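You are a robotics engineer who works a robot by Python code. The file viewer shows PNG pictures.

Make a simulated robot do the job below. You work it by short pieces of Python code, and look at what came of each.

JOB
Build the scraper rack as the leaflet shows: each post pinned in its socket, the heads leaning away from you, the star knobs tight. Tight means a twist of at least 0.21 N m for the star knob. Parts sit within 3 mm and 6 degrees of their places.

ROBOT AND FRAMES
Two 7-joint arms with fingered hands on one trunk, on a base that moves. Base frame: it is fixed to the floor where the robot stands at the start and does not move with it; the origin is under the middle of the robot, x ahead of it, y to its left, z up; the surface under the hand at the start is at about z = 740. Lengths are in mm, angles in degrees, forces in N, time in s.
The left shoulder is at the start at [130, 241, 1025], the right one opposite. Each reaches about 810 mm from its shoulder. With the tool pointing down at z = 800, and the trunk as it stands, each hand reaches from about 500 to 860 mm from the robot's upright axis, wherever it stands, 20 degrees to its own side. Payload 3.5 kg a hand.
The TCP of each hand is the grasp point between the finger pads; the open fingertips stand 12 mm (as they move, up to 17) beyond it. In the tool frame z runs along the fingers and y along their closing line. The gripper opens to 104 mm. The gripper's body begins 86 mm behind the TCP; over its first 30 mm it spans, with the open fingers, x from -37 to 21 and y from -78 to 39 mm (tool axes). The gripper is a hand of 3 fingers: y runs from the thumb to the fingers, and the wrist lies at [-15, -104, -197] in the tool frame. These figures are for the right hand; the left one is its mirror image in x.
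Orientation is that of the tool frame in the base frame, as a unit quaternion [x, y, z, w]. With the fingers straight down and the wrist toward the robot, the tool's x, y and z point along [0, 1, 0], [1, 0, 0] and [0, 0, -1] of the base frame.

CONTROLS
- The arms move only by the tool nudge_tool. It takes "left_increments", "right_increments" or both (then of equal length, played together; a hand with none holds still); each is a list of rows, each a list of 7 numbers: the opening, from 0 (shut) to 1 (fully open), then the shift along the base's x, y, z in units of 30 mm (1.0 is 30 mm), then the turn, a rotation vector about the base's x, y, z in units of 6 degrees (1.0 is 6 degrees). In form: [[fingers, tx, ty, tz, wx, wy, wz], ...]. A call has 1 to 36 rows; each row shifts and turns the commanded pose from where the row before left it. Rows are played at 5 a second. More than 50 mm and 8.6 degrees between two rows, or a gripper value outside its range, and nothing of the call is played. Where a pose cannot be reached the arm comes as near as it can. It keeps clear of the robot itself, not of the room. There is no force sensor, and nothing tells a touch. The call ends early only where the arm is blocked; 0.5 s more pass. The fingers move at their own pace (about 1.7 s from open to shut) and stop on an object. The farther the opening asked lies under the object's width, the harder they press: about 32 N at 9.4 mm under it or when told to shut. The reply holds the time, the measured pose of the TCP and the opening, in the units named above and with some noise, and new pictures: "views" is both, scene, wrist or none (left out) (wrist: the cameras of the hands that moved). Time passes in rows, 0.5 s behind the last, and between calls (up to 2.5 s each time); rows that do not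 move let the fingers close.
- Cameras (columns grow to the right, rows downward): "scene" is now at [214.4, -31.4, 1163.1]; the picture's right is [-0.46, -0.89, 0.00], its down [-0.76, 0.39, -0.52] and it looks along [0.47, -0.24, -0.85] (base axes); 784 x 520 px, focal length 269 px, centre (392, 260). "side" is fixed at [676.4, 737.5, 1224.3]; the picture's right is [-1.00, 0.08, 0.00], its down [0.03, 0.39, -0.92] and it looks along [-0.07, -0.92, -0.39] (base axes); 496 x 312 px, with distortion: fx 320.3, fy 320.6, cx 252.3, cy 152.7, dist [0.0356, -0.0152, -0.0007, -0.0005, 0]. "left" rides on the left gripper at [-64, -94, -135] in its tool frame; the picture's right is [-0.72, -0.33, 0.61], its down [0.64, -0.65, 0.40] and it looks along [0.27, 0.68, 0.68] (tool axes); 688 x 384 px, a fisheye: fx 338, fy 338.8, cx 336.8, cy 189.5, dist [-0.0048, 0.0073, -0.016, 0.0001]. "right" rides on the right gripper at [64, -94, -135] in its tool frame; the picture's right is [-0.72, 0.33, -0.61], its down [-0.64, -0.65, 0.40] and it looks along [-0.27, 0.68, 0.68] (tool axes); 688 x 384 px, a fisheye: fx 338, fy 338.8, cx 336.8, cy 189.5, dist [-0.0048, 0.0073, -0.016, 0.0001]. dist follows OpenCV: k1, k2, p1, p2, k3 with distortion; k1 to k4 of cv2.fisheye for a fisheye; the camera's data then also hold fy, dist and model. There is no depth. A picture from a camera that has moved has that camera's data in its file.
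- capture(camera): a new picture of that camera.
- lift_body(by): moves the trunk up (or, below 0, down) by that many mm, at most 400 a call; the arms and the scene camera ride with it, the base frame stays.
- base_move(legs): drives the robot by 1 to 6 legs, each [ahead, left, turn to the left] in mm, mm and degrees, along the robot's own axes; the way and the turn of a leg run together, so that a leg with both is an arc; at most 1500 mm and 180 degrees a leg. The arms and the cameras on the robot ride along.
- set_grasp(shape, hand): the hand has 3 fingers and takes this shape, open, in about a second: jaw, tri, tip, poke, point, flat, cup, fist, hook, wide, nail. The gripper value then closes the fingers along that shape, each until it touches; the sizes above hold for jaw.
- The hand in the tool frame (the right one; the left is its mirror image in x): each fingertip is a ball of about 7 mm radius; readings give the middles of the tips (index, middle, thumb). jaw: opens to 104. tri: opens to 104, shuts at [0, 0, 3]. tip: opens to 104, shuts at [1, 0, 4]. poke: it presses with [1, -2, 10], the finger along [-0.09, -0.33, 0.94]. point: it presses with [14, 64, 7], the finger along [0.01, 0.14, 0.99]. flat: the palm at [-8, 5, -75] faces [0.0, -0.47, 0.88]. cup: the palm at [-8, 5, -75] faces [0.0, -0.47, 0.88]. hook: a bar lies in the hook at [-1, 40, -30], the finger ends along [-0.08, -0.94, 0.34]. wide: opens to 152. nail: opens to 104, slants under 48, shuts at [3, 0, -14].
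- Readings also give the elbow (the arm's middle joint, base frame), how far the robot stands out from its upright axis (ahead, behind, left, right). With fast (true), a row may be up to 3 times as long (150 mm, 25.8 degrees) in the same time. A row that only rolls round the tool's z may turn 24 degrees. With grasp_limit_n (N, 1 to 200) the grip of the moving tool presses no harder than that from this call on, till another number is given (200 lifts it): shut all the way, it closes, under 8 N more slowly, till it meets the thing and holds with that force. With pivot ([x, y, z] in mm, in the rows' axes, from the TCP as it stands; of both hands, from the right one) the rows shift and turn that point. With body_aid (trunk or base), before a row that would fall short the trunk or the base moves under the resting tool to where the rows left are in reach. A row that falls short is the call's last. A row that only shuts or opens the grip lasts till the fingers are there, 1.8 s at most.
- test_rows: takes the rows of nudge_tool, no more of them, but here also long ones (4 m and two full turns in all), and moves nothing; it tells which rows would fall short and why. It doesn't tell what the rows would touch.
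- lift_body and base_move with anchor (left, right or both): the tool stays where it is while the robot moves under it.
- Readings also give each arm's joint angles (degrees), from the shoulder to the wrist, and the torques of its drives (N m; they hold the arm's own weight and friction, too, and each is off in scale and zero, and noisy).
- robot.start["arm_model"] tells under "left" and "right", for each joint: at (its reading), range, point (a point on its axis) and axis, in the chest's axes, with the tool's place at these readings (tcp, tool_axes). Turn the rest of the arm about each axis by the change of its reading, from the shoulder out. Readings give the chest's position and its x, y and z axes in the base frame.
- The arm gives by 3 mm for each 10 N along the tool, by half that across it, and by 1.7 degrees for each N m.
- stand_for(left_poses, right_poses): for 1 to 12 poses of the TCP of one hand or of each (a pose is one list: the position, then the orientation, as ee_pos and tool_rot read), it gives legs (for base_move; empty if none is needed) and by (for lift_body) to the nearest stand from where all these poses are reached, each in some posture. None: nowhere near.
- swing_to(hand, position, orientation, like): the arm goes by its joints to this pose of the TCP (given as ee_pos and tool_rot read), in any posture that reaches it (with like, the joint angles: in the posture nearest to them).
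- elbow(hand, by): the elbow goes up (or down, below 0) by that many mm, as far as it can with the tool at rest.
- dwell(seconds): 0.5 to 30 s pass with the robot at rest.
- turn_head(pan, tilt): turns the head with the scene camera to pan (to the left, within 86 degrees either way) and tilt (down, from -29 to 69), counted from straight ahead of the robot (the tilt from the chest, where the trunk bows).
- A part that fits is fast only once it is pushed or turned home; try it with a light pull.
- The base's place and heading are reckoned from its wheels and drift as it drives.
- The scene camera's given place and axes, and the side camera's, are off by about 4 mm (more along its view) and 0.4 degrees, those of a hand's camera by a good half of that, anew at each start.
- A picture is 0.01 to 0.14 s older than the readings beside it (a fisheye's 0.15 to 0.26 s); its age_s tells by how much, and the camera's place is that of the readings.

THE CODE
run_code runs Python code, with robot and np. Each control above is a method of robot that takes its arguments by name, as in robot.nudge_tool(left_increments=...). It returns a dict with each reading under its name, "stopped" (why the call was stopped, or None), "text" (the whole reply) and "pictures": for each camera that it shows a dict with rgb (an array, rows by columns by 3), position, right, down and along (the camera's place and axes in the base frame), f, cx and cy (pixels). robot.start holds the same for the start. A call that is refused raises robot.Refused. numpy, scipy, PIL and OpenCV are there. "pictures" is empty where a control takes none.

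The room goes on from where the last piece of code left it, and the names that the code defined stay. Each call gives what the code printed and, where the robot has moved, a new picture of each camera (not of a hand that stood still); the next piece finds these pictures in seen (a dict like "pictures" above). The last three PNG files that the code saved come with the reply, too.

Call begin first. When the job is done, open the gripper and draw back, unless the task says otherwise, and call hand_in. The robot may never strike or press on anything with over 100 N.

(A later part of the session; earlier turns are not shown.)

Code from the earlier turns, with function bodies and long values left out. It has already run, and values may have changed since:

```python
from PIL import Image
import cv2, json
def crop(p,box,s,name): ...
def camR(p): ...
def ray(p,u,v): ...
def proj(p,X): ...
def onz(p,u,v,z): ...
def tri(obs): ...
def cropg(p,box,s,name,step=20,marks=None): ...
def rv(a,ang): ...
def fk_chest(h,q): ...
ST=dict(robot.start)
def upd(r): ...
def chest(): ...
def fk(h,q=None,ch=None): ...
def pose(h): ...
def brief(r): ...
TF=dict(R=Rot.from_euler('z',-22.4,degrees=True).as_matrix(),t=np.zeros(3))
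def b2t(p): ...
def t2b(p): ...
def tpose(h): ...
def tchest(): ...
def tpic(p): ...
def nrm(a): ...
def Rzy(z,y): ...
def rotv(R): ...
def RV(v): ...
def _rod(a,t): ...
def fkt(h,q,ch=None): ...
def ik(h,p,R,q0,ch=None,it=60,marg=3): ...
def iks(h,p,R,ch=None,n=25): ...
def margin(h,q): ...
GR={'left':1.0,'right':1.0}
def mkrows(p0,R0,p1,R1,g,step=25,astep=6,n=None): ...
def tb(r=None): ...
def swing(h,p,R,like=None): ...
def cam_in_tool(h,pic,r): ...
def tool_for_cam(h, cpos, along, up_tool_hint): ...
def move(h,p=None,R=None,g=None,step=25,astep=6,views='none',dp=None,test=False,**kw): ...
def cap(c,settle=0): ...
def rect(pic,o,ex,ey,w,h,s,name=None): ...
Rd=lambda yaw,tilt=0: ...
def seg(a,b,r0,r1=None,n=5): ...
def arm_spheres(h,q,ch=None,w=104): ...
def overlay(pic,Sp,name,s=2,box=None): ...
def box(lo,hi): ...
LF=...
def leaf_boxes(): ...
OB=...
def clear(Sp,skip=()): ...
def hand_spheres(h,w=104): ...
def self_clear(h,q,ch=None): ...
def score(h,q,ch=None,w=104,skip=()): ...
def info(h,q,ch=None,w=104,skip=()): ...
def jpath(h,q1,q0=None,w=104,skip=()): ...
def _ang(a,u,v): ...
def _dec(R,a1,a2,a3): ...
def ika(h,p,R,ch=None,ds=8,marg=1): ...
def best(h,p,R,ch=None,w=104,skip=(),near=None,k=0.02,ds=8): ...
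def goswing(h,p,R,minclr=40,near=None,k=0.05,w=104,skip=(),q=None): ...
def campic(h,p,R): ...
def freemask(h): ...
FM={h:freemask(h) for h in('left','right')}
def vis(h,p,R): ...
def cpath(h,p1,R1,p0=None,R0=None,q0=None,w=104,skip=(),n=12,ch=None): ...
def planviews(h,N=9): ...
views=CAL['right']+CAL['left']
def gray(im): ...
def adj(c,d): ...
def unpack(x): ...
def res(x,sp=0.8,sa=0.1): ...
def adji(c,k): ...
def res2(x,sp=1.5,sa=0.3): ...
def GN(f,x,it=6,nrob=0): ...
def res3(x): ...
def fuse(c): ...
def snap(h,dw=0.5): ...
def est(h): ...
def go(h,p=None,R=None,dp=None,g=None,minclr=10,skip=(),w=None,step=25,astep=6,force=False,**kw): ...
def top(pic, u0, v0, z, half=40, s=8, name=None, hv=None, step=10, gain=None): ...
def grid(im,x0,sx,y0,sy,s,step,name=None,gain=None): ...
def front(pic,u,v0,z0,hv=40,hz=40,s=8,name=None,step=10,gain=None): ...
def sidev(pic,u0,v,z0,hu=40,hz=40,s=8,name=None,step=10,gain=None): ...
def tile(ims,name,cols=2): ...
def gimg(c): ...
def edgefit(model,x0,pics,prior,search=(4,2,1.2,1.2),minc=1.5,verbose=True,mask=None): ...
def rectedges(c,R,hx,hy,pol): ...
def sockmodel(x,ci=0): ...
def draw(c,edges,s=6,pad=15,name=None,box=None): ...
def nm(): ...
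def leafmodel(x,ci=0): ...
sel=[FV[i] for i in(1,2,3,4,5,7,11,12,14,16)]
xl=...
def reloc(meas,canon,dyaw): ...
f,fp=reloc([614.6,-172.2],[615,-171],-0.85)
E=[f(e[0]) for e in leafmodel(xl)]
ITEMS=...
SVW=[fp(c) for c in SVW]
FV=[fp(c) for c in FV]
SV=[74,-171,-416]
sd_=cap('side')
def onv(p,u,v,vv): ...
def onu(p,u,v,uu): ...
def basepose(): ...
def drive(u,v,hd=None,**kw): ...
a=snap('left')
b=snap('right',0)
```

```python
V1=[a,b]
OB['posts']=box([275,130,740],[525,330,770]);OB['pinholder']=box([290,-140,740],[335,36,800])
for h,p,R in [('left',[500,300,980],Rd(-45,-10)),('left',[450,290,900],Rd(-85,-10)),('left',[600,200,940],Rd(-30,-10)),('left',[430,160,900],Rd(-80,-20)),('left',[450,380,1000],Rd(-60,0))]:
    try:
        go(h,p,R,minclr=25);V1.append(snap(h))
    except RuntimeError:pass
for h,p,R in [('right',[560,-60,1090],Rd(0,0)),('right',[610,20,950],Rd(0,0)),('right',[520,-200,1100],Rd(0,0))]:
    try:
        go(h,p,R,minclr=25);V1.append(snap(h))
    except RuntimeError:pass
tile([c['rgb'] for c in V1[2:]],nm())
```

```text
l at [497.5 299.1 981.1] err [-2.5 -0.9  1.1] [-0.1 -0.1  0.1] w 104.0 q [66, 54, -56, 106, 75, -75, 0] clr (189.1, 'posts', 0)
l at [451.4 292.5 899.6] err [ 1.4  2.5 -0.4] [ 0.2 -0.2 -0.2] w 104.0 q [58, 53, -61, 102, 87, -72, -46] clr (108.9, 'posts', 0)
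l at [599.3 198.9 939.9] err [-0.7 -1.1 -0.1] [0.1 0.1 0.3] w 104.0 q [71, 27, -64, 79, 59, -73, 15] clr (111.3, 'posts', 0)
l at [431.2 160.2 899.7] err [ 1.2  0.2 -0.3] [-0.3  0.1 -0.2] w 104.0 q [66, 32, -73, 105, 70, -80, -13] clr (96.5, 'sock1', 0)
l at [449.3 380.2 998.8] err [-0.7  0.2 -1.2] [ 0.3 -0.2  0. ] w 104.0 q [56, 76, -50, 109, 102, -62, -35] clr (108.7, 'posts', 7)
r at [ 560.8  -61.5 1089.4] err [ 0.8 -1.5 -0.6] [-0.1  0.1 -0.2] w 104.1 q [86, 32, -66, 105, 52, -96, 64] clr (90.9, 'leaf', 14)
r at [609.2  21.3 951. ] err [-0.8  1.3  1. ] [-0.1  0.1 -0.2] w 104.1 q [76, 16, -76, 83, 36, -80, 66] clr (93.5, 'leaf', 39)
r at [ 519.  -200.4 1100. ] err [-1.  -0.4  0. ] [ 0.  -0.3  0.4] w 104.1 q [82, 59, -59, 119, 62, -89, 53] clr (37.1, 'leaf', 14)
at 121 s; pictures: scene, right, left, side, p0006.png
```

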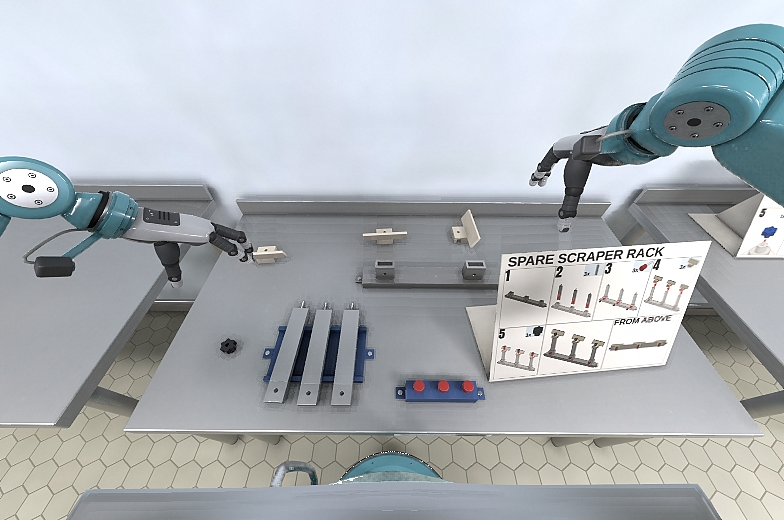

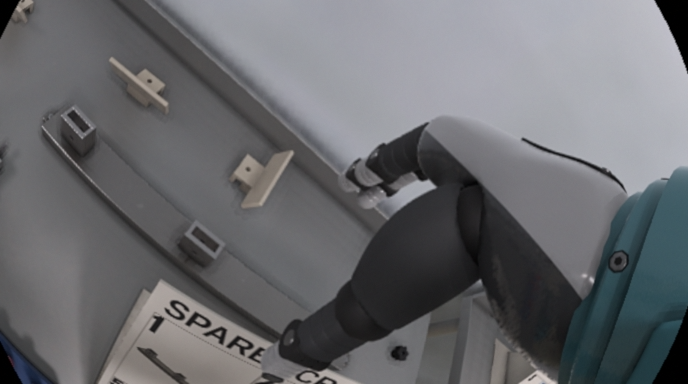

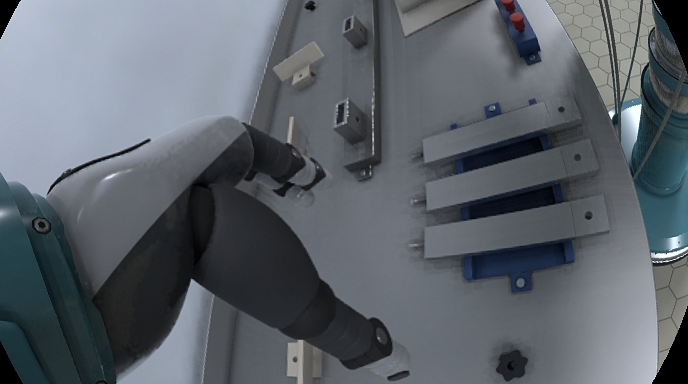

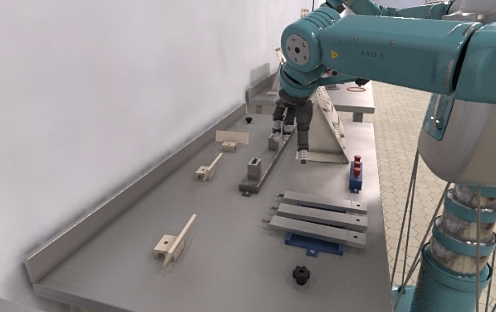

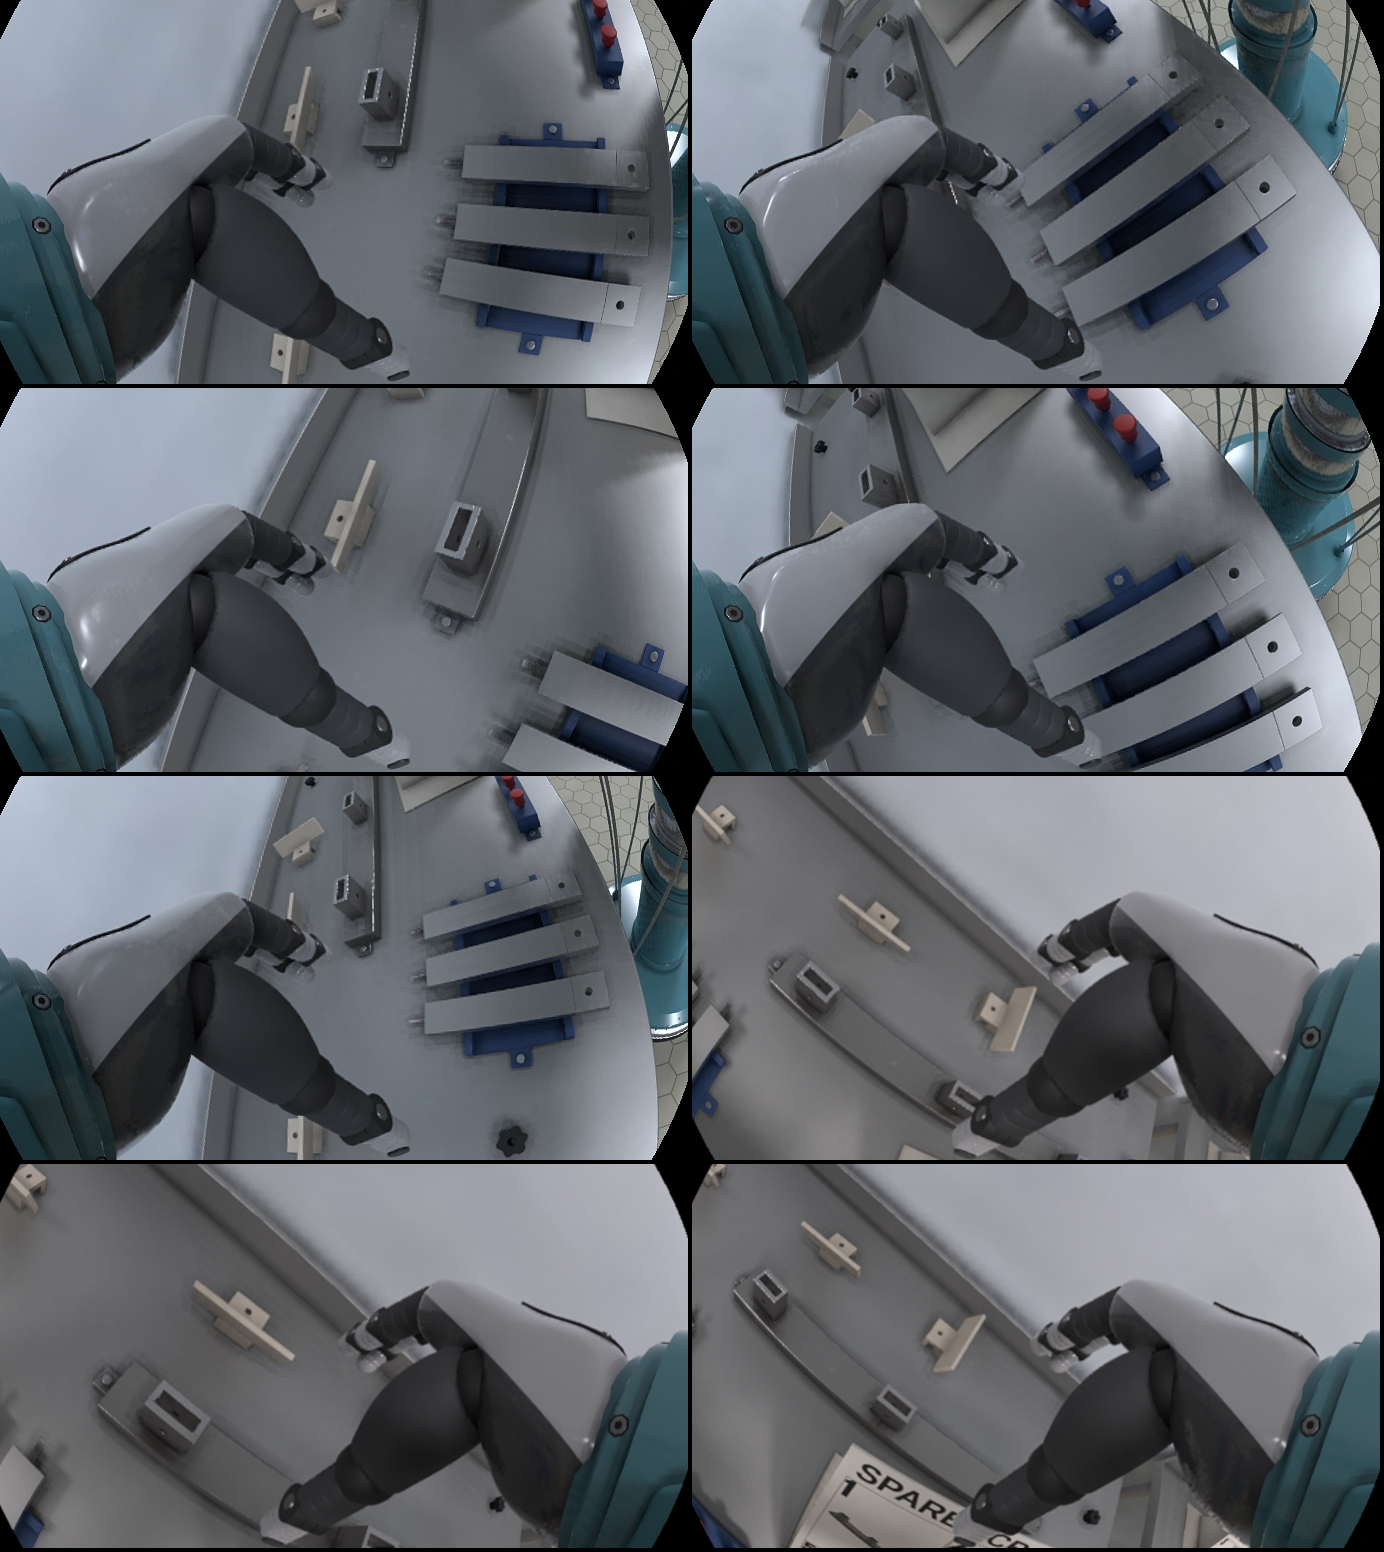

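```python
xs1=edgefit(sockmodel,[617,80.5,816,0,13.4,41,28.5,52],[V1[i] for i in(0,1,2,4,6,7,8,9)],[5,5,5,3,2,2,2,2],search=(2,1.5,1.2))
SD=np.array([13.4,41,28.5,52])
for i in(0,1,2,4,6,7,8,9):
    x=edgefit(sockmodel,[*xs1[:4]],[V1[i]],[3,3,.01,.01],search=(2,1.2),verbose=False);print(i,V1[i]['hand'],(x-xs1[:4]).round(2))
xs2=edgefit(sockmodel,[617,-165.5,xs1[2],0],[V1[i] for i in(1,6,9)],[5,5,.3,3],search=(2,1.5,1.2))
tile([top(V1[i],400,235,767,135,2.6,hv=125,step=20) for i in(2,3,5,6)],nm())
```

```text
fit [616.04  80.5  816.58  -0.19  13.66  40.66  28.3   52.07] sd [0.04 0.03 0.08 0.11 0.07 0.11 0.06 0.08] n 460 med 0.22
0 left [-0.8 -0.  -0.  -0. ]
1 right [0.85 0.14 0.   0.  ]
2 left [-0.28 -1.14  0.    0.  ]
4 left [-0.19 -0.08  0.   -0.  ]
6 left [-0.95 -0.01  0.    0.  ]
7 right [-0.01 -0.52 -0.    0.  ]
8 right [ 0.27  0.24 -0.    0.  ]
9 right [ 0.14  0.17 -0.   -0.  ]
fit [ 616.2  -165.07  816.82   -0.08] sd [0.11 0.08 0.19 0.27] n 142 med 0.26
at 121 s; pictures: p0007.png
```

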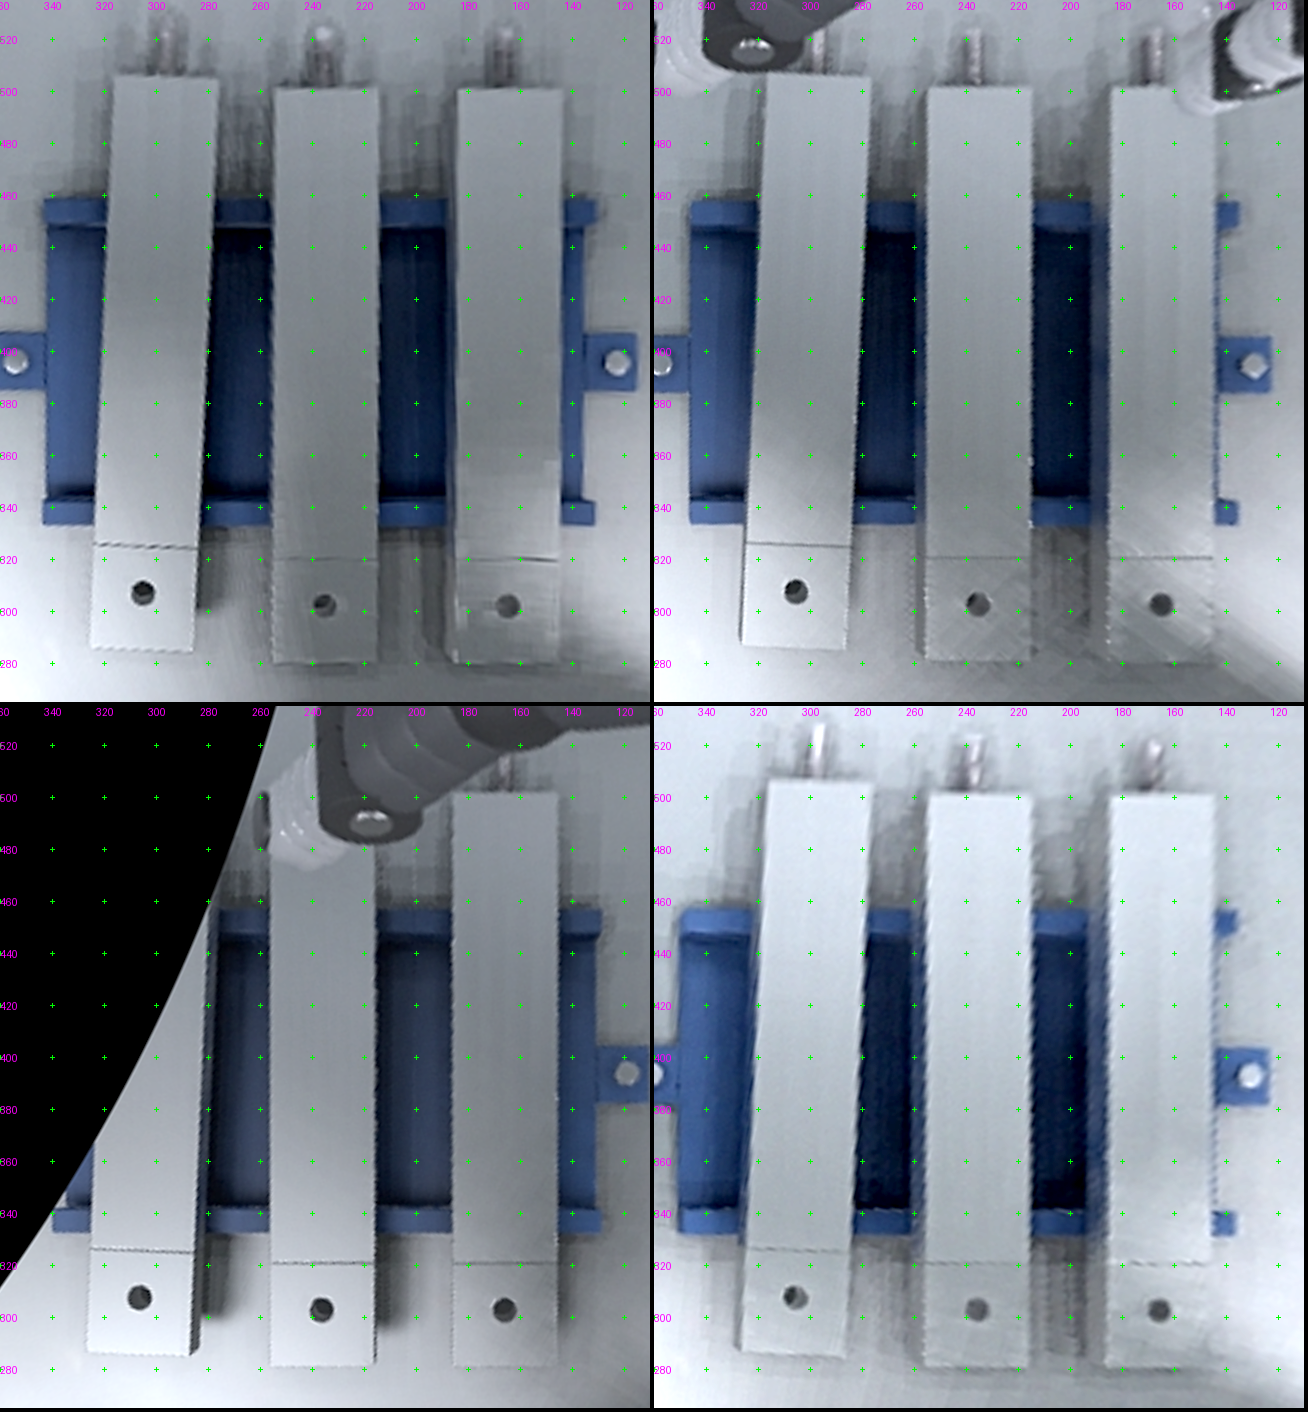

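```python
f,fp=reloc([616.12,-165.05],[615,-171],0.02);V1=[fp(c) for c in V1]
SV=[74.5,-171,-416.5];ZS=816.6
def postflat(x,ci=0):
    return rectedges(np.array(x[:3]),RV([0,0,x[3]]),x[4]/2,x[5]/2,1)
def fm(pics): return lambda ci,u: pics[ci].get('hand') is None or FM[pics[ci]['hand']][int(u[1]),int(u[0])]
pp_=[V1[i] for i in(2,3,5,6)]
PF={}
for k,x0 in dict(C=[390,159,767.5,0,220,40],B=[390,229.5,767.5,0,220,40],A=[395,295,767.5,-2.5,220,40]).items():
    PF[k]=edgefit(postflat,x0,pp_,[5,5,3,3,3,2],search=(2.5,1.5,1.2),minc=3,mask=fm(pp_))
def grip(h,g,n=3,**kw):
    GR[h]=g;r=upd(robot.nudge_tool(**{h+'_increments':[[g,0,0,0,0,0,0]]*n},views='none',**kw));print(h[0],'width',r[h+'_gripper_width'],'tips',r[h+'_fingertips'],r['stopped']);return r
x=PF['C'];Rg=Rd(-90+x[3])
print(info('left',best('left',[x[0]+2,x[1],763],Rg,w=54),w=54,skip=('posts','cradle','table')))
go('left',[x[0]+2,x[1],830],Rg,g=54/104,minclr=20);grip('left',54/104)
a=snap('left')
```

```text
fit [389.77 159.84 768.55  -0.1  219.27  40.09] sd [0.06 0.06 0.14 0.04 0.14 0.08] n 162 med 0.27
fit [390.04 229.71 768.32  -0.2  219.38  40.14] sd [0.04 0.04 0.12 0.04 0.11 0.07] n 191 med 0.25
fit [394.88 295.67 768.22  -2.59 219.55  39.96] sd [0.04 0.04 0.15 0.04 0.13 0.07] n 173 med 0.19
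q=[14, 11, -18, 96, 48, -88, -69] m=27 hand=(87.0, 'pinholder', 3) arm=(242.3, 'pinholder', 13) self=73 el=[140. 346. 938.]
l at [392.9 160.6 831.2] err [1.1 0.8 1.2] [0.3 0.4 0.4] w 52.5 q [50, 43, -70, 106, 78, -56, -40] clr (50.0, 'posts', 14)
l width 52.5 tips [[-6.4, 33.1, 4.1], [11.2, 33.6, 4.4], [0.3, -34.6, 3.2]] None
at 126 s; pictures: scene, left, side
```

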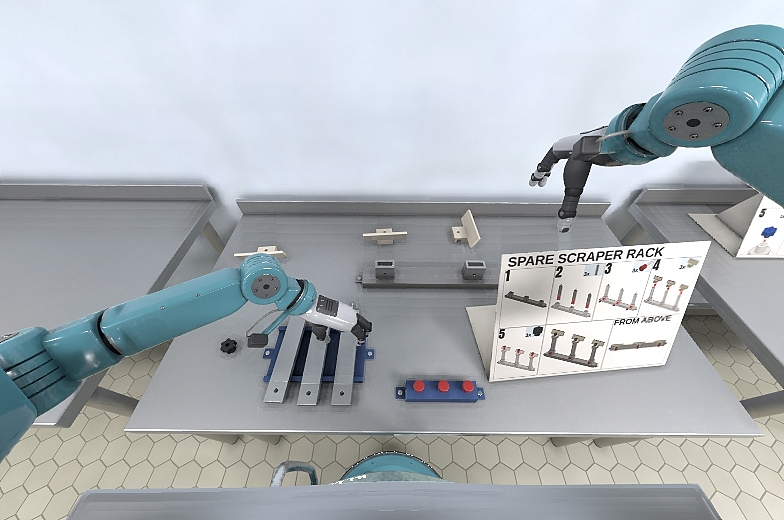

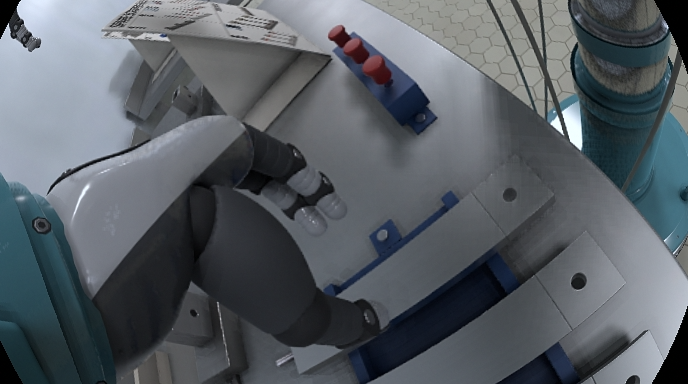

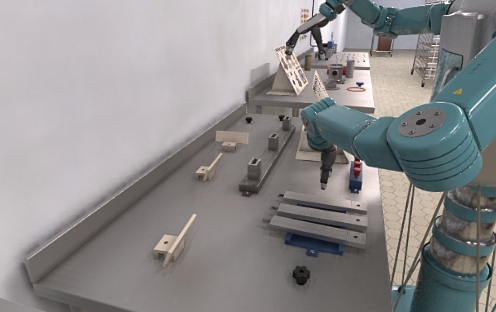

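```python
def tipsph(c):
    p,R=c['T'];return np.c_[c['tips']@R.T+p,[7,7,7]]
overlay(a,tipsph(a),nm(),5,(240,130,440,360))
x=edgefit(postflat,PF['C'],[a],[3,3,.01,1,.01,.01],search=(2.5,1.5),minc=3,mask=fm([a]));print(a['T'][0])
sd_=cap('side');cropg(sd_,(290,120,380,220),8,nm())
```

```text
fit [389.71 161.08 768.55  -0.2  219.27  40.09] sd [0.08 0.08 0.01 0.1  0.01 0.01] n 26 med 0.19
[392.57 160.93 831.07]
at 126 s; pictures: p0008.png, p0009.png
```

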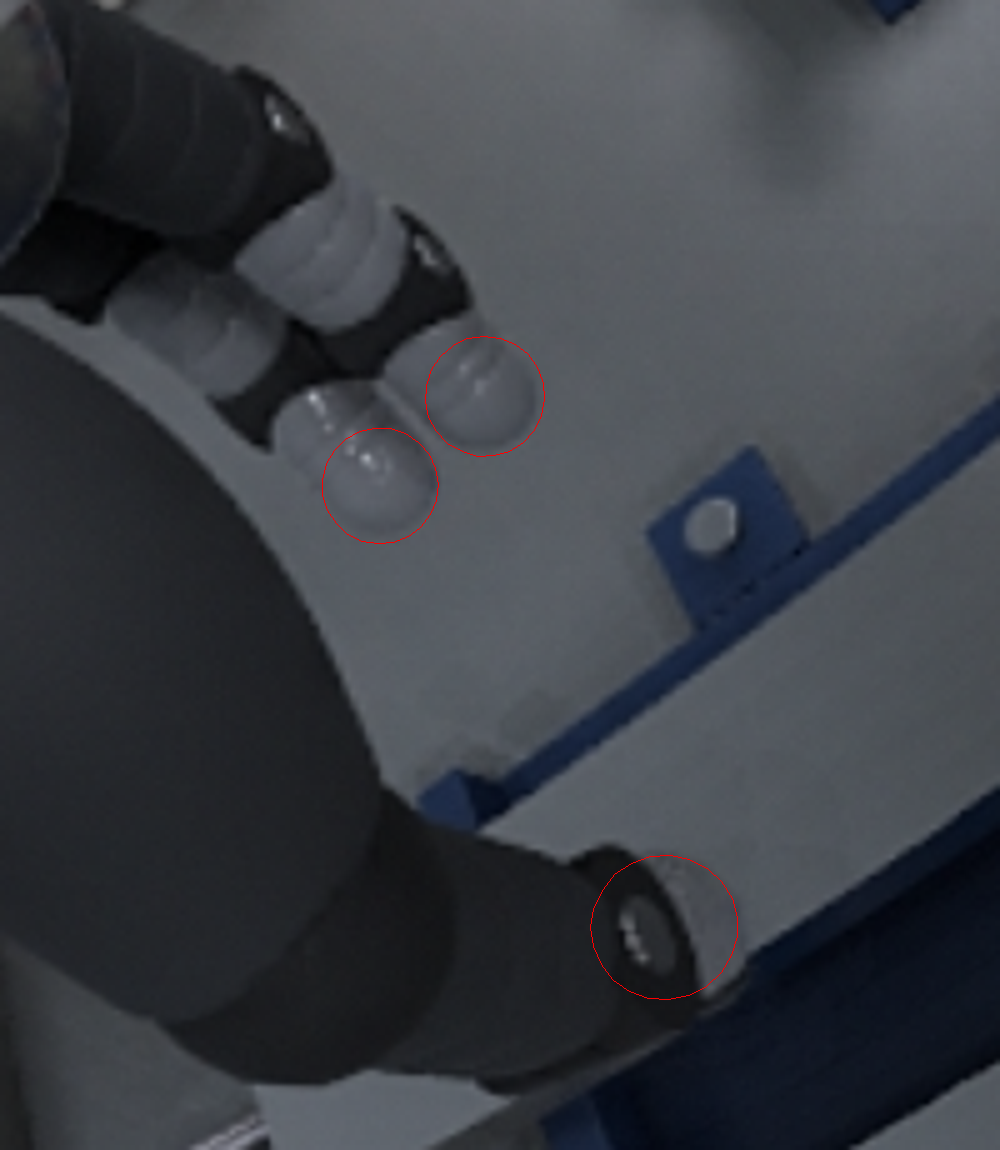

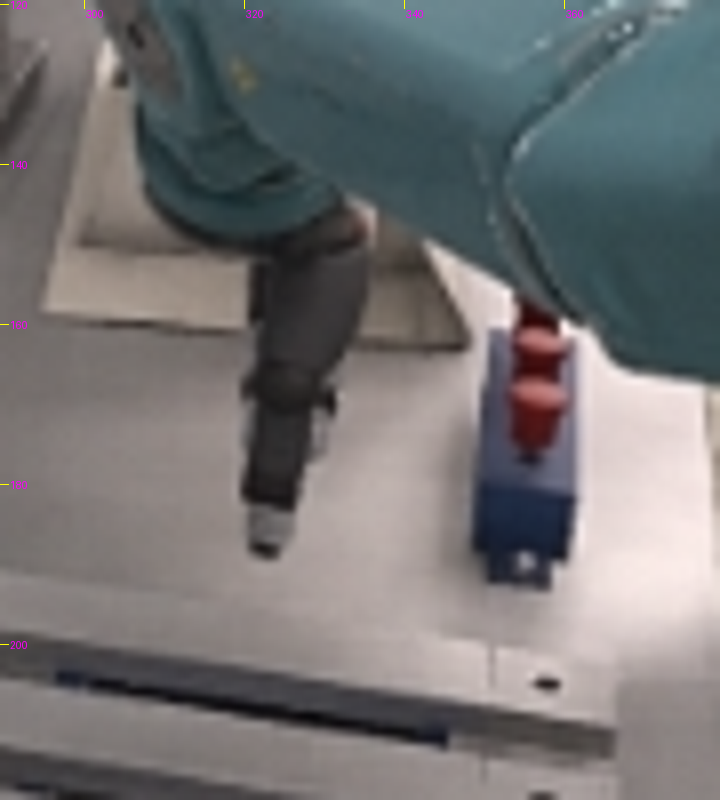

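```python
def rel(h,dp=(0,0,0),dr=(0,0,0),n=None,g=None,step=8,quiet=False,**kw):
    g=GR[h] if g is None else g;GR[h]=g
    dp=np.array(dp,float);dr=np.array(dr,float)
    n=n or int(max(1,np.ceil(np.linalg.norm(dp)/step),np.ceil(np.linalg.norm(dr)/3)))
    rows=[[g,*(TF['R']@dp/n/30),*(TF['R']@dr/n/6)]]*n
    if 'pivot' in kw:kw['pivot']=(TF['R']@np.array(kw['pivot'],float)).tolist()
    for i in range(0,n,36):
        r=upd(robot.nudge_tool(**{h+'_increments':rows[i:i+36]},views='none',**kw))
        if r['stopped']:print('STOPPED',r['stopped']);break
    if not quiet:
        p,R=est(h);print(h[0],'at',p.round(1),'w',ST[h+'_gripper_width'],'tq',ST[h+'_joint torques'])
    return r
p,R=a['T']
rel('left',np.array([392,160.6,790])-p,rotv(Rg@R.T))
a=snap('left');print(a['T'][0],rotv(a['T'][1]@Rg.T))
x=edgefit(postflat,PF['C'],[a],[3,3,.01,1,.01,.01],search=(3,1.5),minc=3,mask=fm([a]))
rel('left',np.array([392,x[1],765.2])-a['T'][0],step=5)
a=snap('left');print(a['T'][0],tipsph(a))
```

```text
l at [392.2 160.3 790.7] w 52.5 tq [8.74, 1.74, 4.56, 3.4, 0.41, 0.44, 0.03]
[392.98 160.32 790.51] [-0.29 -0.15 -0.08]
fit [391.27 160.62 768.55  -0.2  219.27  40.09] sd [0.05 0.08 0.01 0.1  0.01 0.01] n 31 med 0.22
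l at [391.3 160.6 765.7] w 52.5 tq [8.55, 1.92, 4.19, 3.3, 0.31, 0.39, 0.05]
[391.68 160.56 765.07] [[385.23 127.45 761.09   7.  ]
 [402.82 126.91 760.85   7.  ]
 [392.07 195.14 761.72   7.  ]]
at 130 s; pictures: scene, left, side
```

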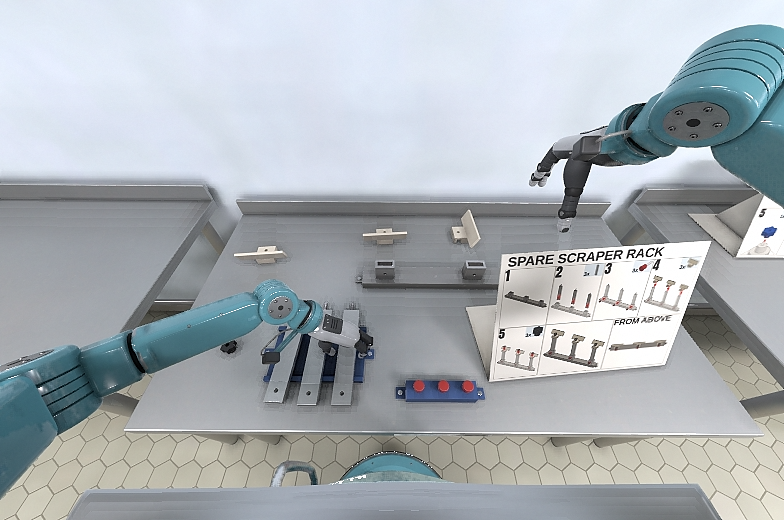

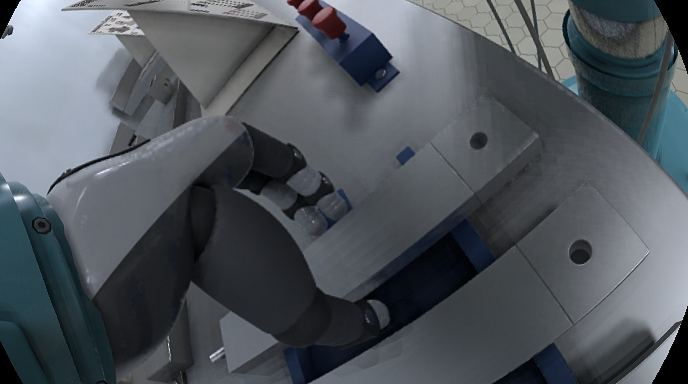

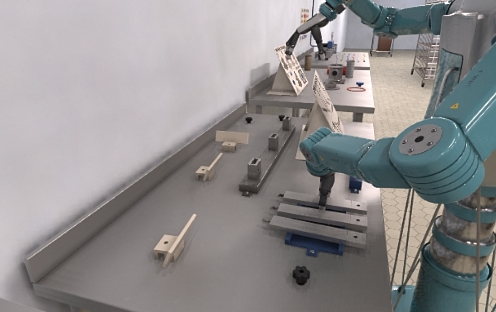

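```python
tq0=np.array(ST['left_joint torques'])
grip('left',0,n=2);a=snap('left');print(a['T'][0],tipsph(a))
rel('left',[0,0,15],step=4)
a=snap('left');print(a['w'],a['tips'])
x=edgefit(postflat,PF['C']+[0,0,15,0,0,0],[a],[3,3,3,1,.01,.01],search=(4,1.5),minc=2,mask=fm([a]))
```

```text
l width 31.6 tips [[-4.9, 24.1, 3.5], [11.7, 23.7, 3.1], [-0.4, -23.7, 2.5]] None
[391.31 160.77 764.8 ] [[386.82 136.38 761.56   7.  ]
 [402.93 137.02 761.79   7.  ]
 [390.9  185.17 761.74   7.  ]]
l at [391.  160.8 779. ] w 30.2 tq [10.71, 1.79, 5.91, 3.98, 0.74, 0.49, 0.05]
30.2 [[ -6.9  22.7   3.4]
 [ 10.6  24.2   4.2]
 [  2.  -25.9   3.8]]
Traceback (most recent call last):
  File "code39", line 6, in <module>
    x=edgefit(postflat,PF['C']+[0,0,15,0,0,0],[a],[3,3,3,1,.01,.01],search=(4,1.5),minc=2,mask=fm([a]))
  File "code29", line 35, in edgefit
    x,cov=GN(f,x,5,len(ob))
          ~~^^^^^^^^^^^^^^^
  File "code24", line 16, in GN
    r=f(x);J=np.stack([(f(x+1e-3*e)-r)/1e-3 for e in np.eye(len(x))],1)
  File "code29", line 34, in f
    return np.r_[np.concatenate(r),(x-x0)/prior]
                 ~~~~~~~~~~~~~~^^^
ValueError: need at least one array to concatenate
at 134 s; pictures: scene, left, side
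```

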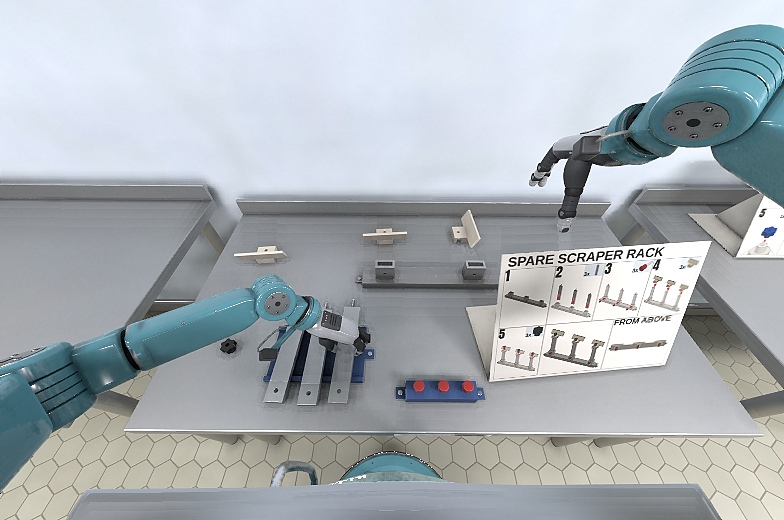

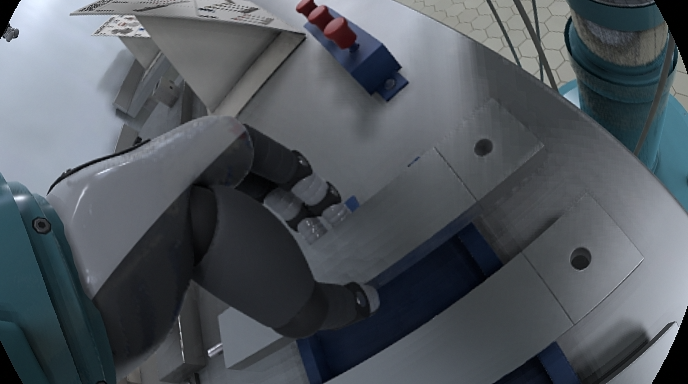

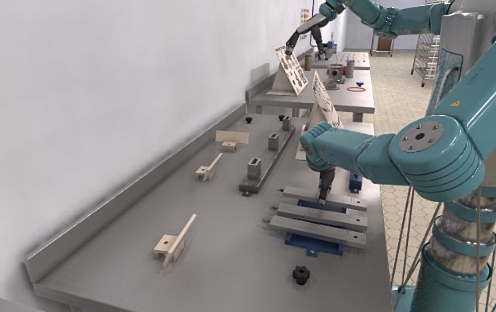

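```python
def enh(c,box,s,step=20):
    im=c['rgb'].astype(float);sub=im[box[1]:box[3],box[0]:box[2]];lo,hi=np.percentile(sub,[1,99.5])
    cropg((np.clip((im-lo)/(hi-lo),0,1)**.8*255).astype(np.uint8),box,s,n:=nm(),step=step);return n
enh(a,(190,80,580,384),3.3)
sd_=cap('side');enh(sd_,(260,160,380,260),8)
r=upd(robot.dwell(seconds=1));print(r['left_gripper_width'],r['left_fingertips'])
```

```text
30.0 [[-6.9, 22.7, 3.4], [11.3, 23.9, 2.4], [1.0, -24.5, 2.7]]
at 135 s; pictures: scene, side, p0010.png, p0011.png
```

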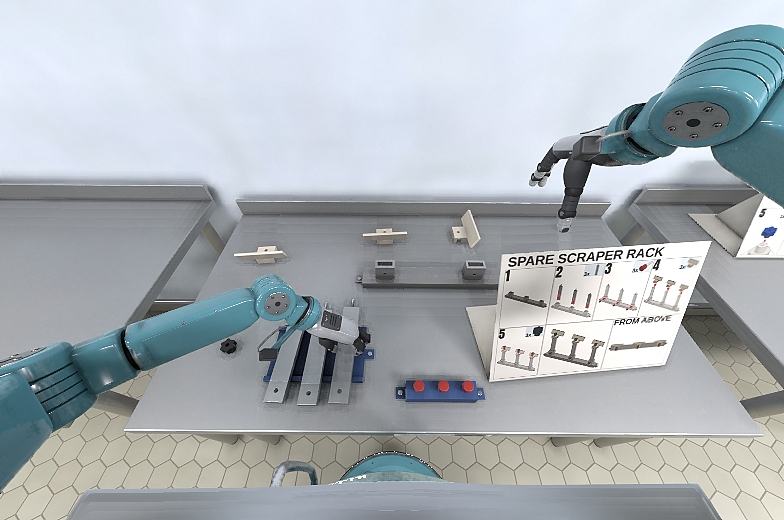

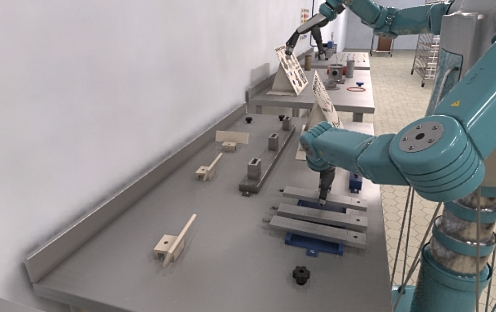

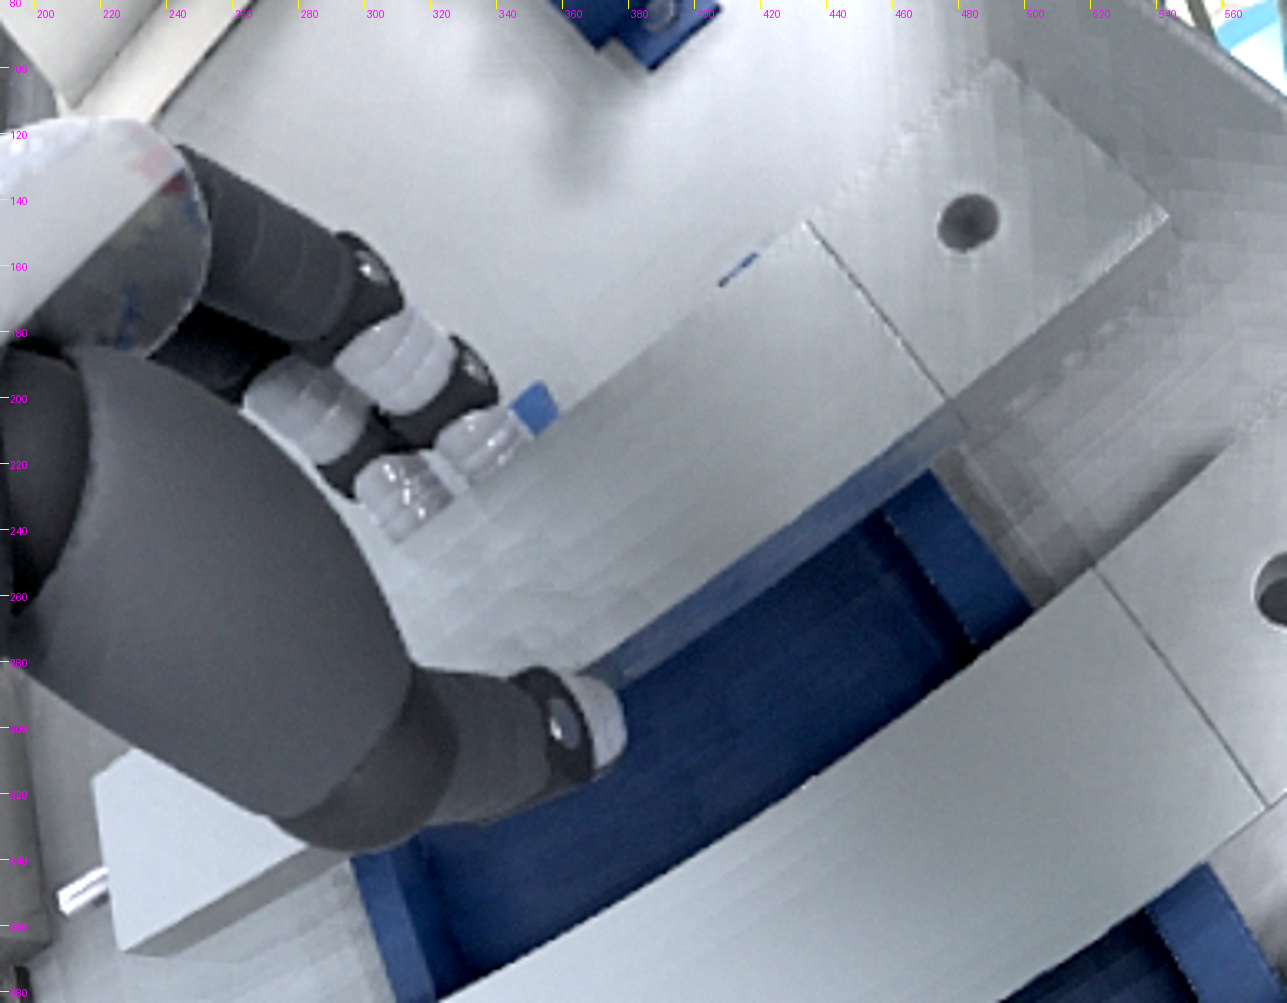

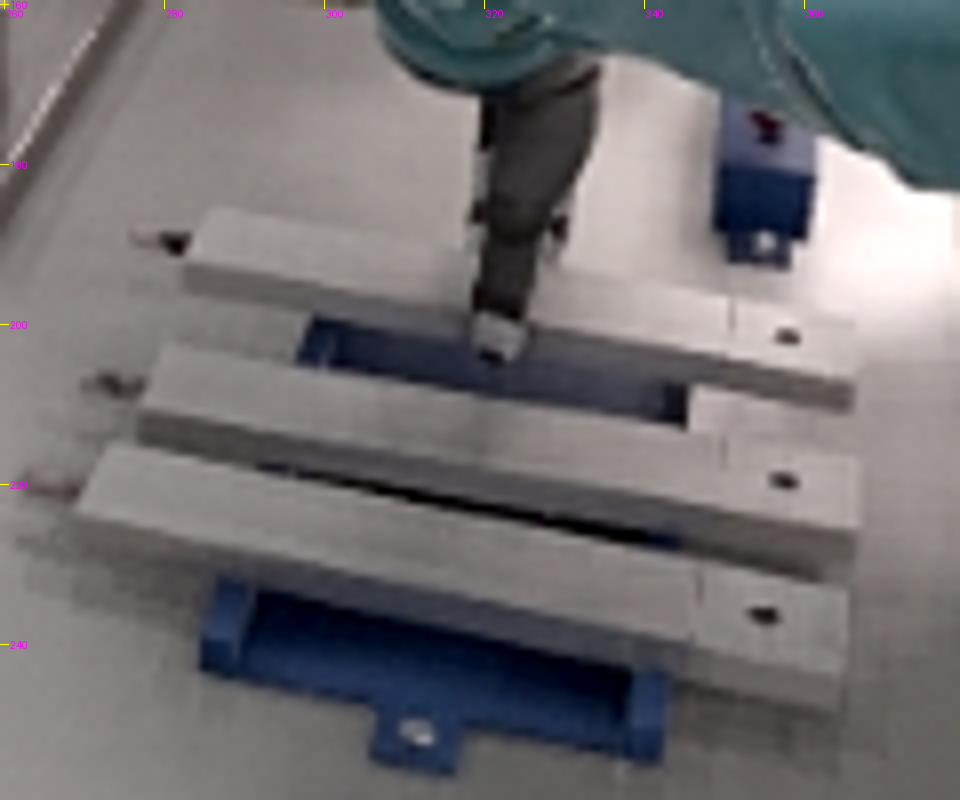

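```python
RHl=Rzy([1,0,0],[0,-1,0]);pHl=np.array([480,70,930.])
p,R=est('left')
c1=cpath('left',[430,150,930],R,w=40);print(c1)
c2=cpath('left',pHl,RHl,np.array([430,150,930.]),R,c1['q'],w=40);print(c2,info('left',c2['q'],w=40))
go('left',[400,160,860],R,step=12,force=True);go('left',[430,150,930],R,step=15,w=40)
go('left',pHl,RHl,step=15,astep=4,w=40)
a=snap('left');print(a['w'],a['tips'])
```

```text
{'q': array([ 60.99,  41.08, -64.13, 107.56,  85.93, -66.91, -34.99]), 'clr': (10.9, 'posts', 0), 'm': 36, 'err': np.float64(0.0), 'self': 154}
{'q': array([ 15.1 ,  26.26, -56.66, 111.63, -58.97, -22.12, -10.06]), 'clr': (68.0, 'posts', 27), 'm': 16, 'err': np.float64(0.1), 'self': 41} q=[15, 26, -57, 112, -59, -22, -10] m=32 hand=(68.0, 'posts', 27) arm=(130.2, 'posts', 14) self=41 el=[129. 408. 954.]
l at [400.7 161.  860.5] err [0.7 1.  0.5] [ 0.1  0.1 -0.4] w 30.0 q [52, 44, -67, 108, 81, -60, -40] clr (5.0, 'posts', 0)
l at [430.5 149.5 929.3] err [ 0.5 -0.5 -0.7] [0.  0.1 0. ] w 30.0 q [61, 41, -64, 107, 86, -67, -35] clr (85.5, 'posts', 0)
l at [478.4  68.4 929.5] err [-1.6 -1.6 -0.5] [ 0.2 -0.4 -0.3] w 29.8 q [14, 26, -55, 112, -59, -21, -12] clr (68.0, 'posts', 27)
29.8 [[ -7.1  24.1   3.6]
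 [ 11.3  23.9   2.4]
 [ -1.2 -24.2   3.2]]
at 144 s; pictures: scene, left, side
```

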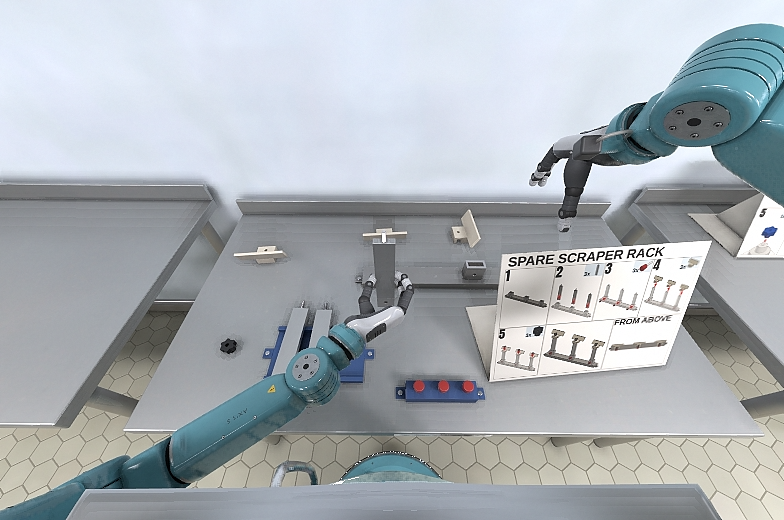

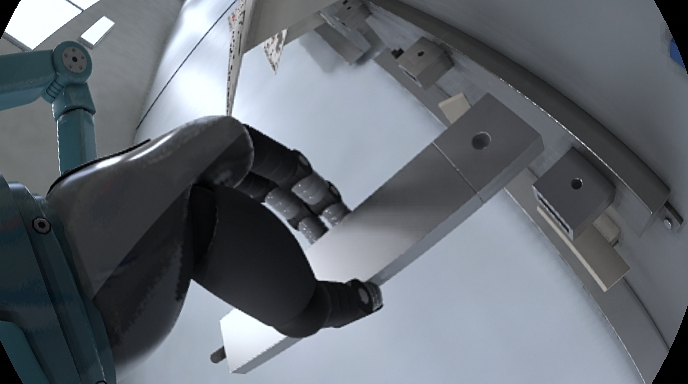

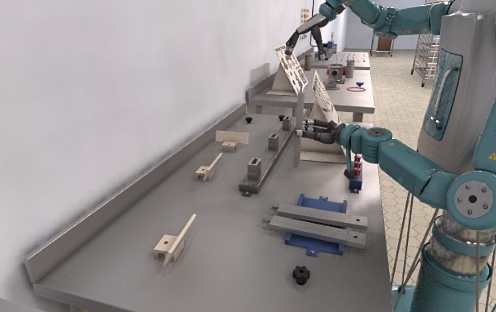

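```python
PL,PW,PT=219.6,40.,12.
def boxedges(c,R,hs,cam,only=None):
    out=[];hs=np.array(hs,float);l=(cam-c)@R
    for ax in range(3):
        a,b=[i for i in range(3) if i!=ax]
        for sa in(1,-1):
            for sb in(1,-1):
                if l[a]*sa>hs[a] or l[b]*sb>hs[b]:
                    P=np.zeros((2,3));P[:,a]=sa*hs[a];P[:,b]=sb*hs[b];P[:,ax]=[-hs[ax],hs[ax]]
                    out.append((c+R@P[0],c+R@P[1],0,c))
    return out
def visfix(fn,x0,pics):
    # freeze the visibility at x0: fn(x,cam)-> edges with camera given in the body's frame
    pass
def circ(c,R,r,pol,n=10):
    t=np.linspace(0,2*np.pi,n+1);r=r/np.cos(np.pi/n)*.5+r*.5;P=[c+R@np.array([0,r*np.cos(a),r*np.sin(a)]) for a in t]
    return [(P[i],P[i+1],pol,c) for i in range(n)]
def postmodel_for(x0,pics):
    R0=RV(x0[3:6]);cams=[(p['position']-x0[:3])@R0 for p in pics]
    def m(x,ci):
        R=RV(x[3:6]);o=np.array(x[:3]);cam=o+R@cams[ci];T=x[6] if len(x)>6 else PT
        E=boxedges(o+R@[0,0,PL/2],R,[T/2,PW/2,PL/2],cam)
        if abs(cams[ci][0])>0.35*np.linalg.norm(cams[ci]-[0,0,21.5]):E+=circ(o+R@[np.sign(cams[ci][0])*T/2,0,21.5],R,4.5,-1)
        return E
    return m
def occ_now():
    return np.vstack([arm_spheres(h,ST[h+'_joint angles'],w=ST[h+'_gripper_width']) for h in('left','right')])
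def occmask(pics,depthpt=None,extra=2):
    Ms=[]
    for c in pics:
        m=np.ones(c['rgb'].shape[:2],np.uint8)
        if c.get('model')=='fisheye':m&=(cv2.erode((c['rgb'].max(2)>4).astype(np.uint8),np.ones((7,7)))>0)
        for x,y,z,r in c.get('occ',[]):
            cc=np.array([x,y,z]);v=cc-c['position'];D_=np.linalg.norm(v);r=r+extra
            if D_<r*1.3 or v@c['along']<0.15*D_:continue
            v/=D_;a=nrm(np.cross(v,[.1,.2,1]));b=np.cross(v,a);t=np.linspace(0,2*np.pi,20)
            cv2.fillPoly(m,[np.clip(proj(c,cc+r*(np.outer(np.cos(t),a)+np.outer(np.sin(t),b))),-3000,3000).astype(np.int32)],0)
        Ms.append(m)
    return lambda ci,u:Ms[ci][int(u[1]),int(u[0])]
_snap0=snap
def snap(h,dw=0.5):
    c=_snap0(h,dw);c['occ']=occ_now();return c
def fitpost(x0,pics,prior=(4,4,4,3,3,3),search=(5,3,1.5,1.2),show=True,s=3,minc=2):
    x0=np.array(x0,float);m=postmodel_for(x0,pics)
    x=edgefit(m,x0,pics,prior,search=search,minc=minc,mask=occmask(pics))
    if show:tile([draw(c,m(x,i),s=s) for i,c in enumerate(pics)],nm())
    return x
go('right',[520,-60,1130],Rd(0),g=40/104,minclr=20);go('right',[483,70,1110],Rd(0),minclr=20)
a=snap('left');b=snap('right',0)
p,R=a['T'];x0=np.r_[p+[3,0,-111],0,0,0,12]
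xp=fitpost(x0,[a,b],prior=(4,4,4,3,3,5,1),search=(8,5,3,1.5,1.2))
```

```text
r at [ 519.9  -59.2 1128.7] err [-0.1  0.8 -1.3] [-0.1 -0.2  0.2] w 39.2 q [91, 32, -64, 112, 57, -103, 69] clr (88.1, 'leaf', 14)
r at [ 483.7   69.  1110.4] err [ 0.7 -1.   0.4] [ 0.3 -0.1 -0.3] w 40.1 q [101, 13, -80, 106, 60, -100, 89] clr (144.0, 'leaf', 14)
fit [484.11  71.35 818.75   1.28   0.25   0.7   13.15] sd [0.24 0.16 0.07 0.05 0.06 0.19 0.09] n 101 med 0.21
at 148 s; pictures: scene, right, side
```

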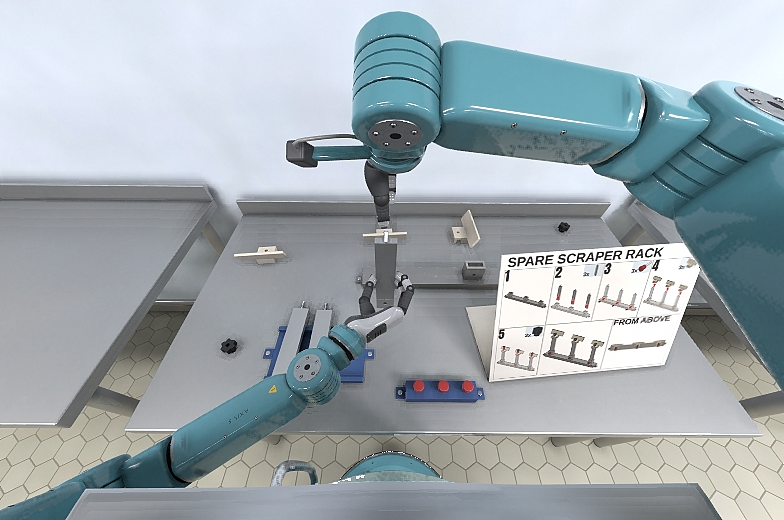

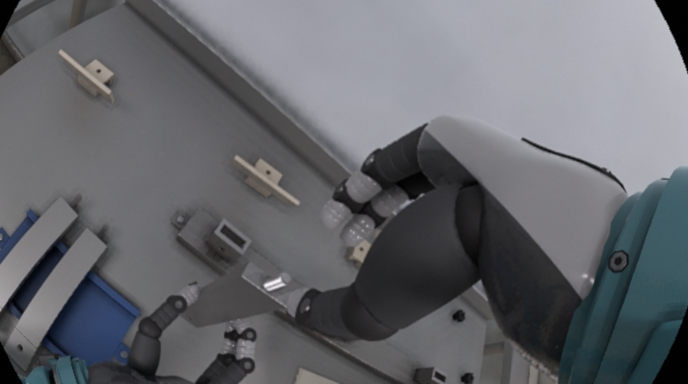

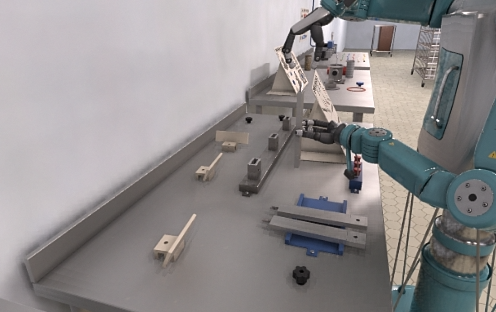

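```python
import os;print(os.getcwd(),[(f,os.path.getsize(f),Image.open(f).size) for f in sorted(os.listdir('.')) if f.endswith('.png')][-5:])
m=postmodel_for(xp,[a,b]);Image.fromarray(draw(a,m(xp,0),s=3)).save(nm());Image.fromarray(draw(b,m(xp,1),s=6)).save(nm())
```

```text
/workdir/runs/start0 [('p0008.png', 383778, (1000, 1150)), ('p0009.png', 269944, (720, 800)), ('p0010.png', 958616, (1287, 1003)), ('p0011.png', 372722, (960, 800)), ('p0012.png', 726672, (2132, 931))]
at 148 s; pictures: p0013.png, p0014.png
```

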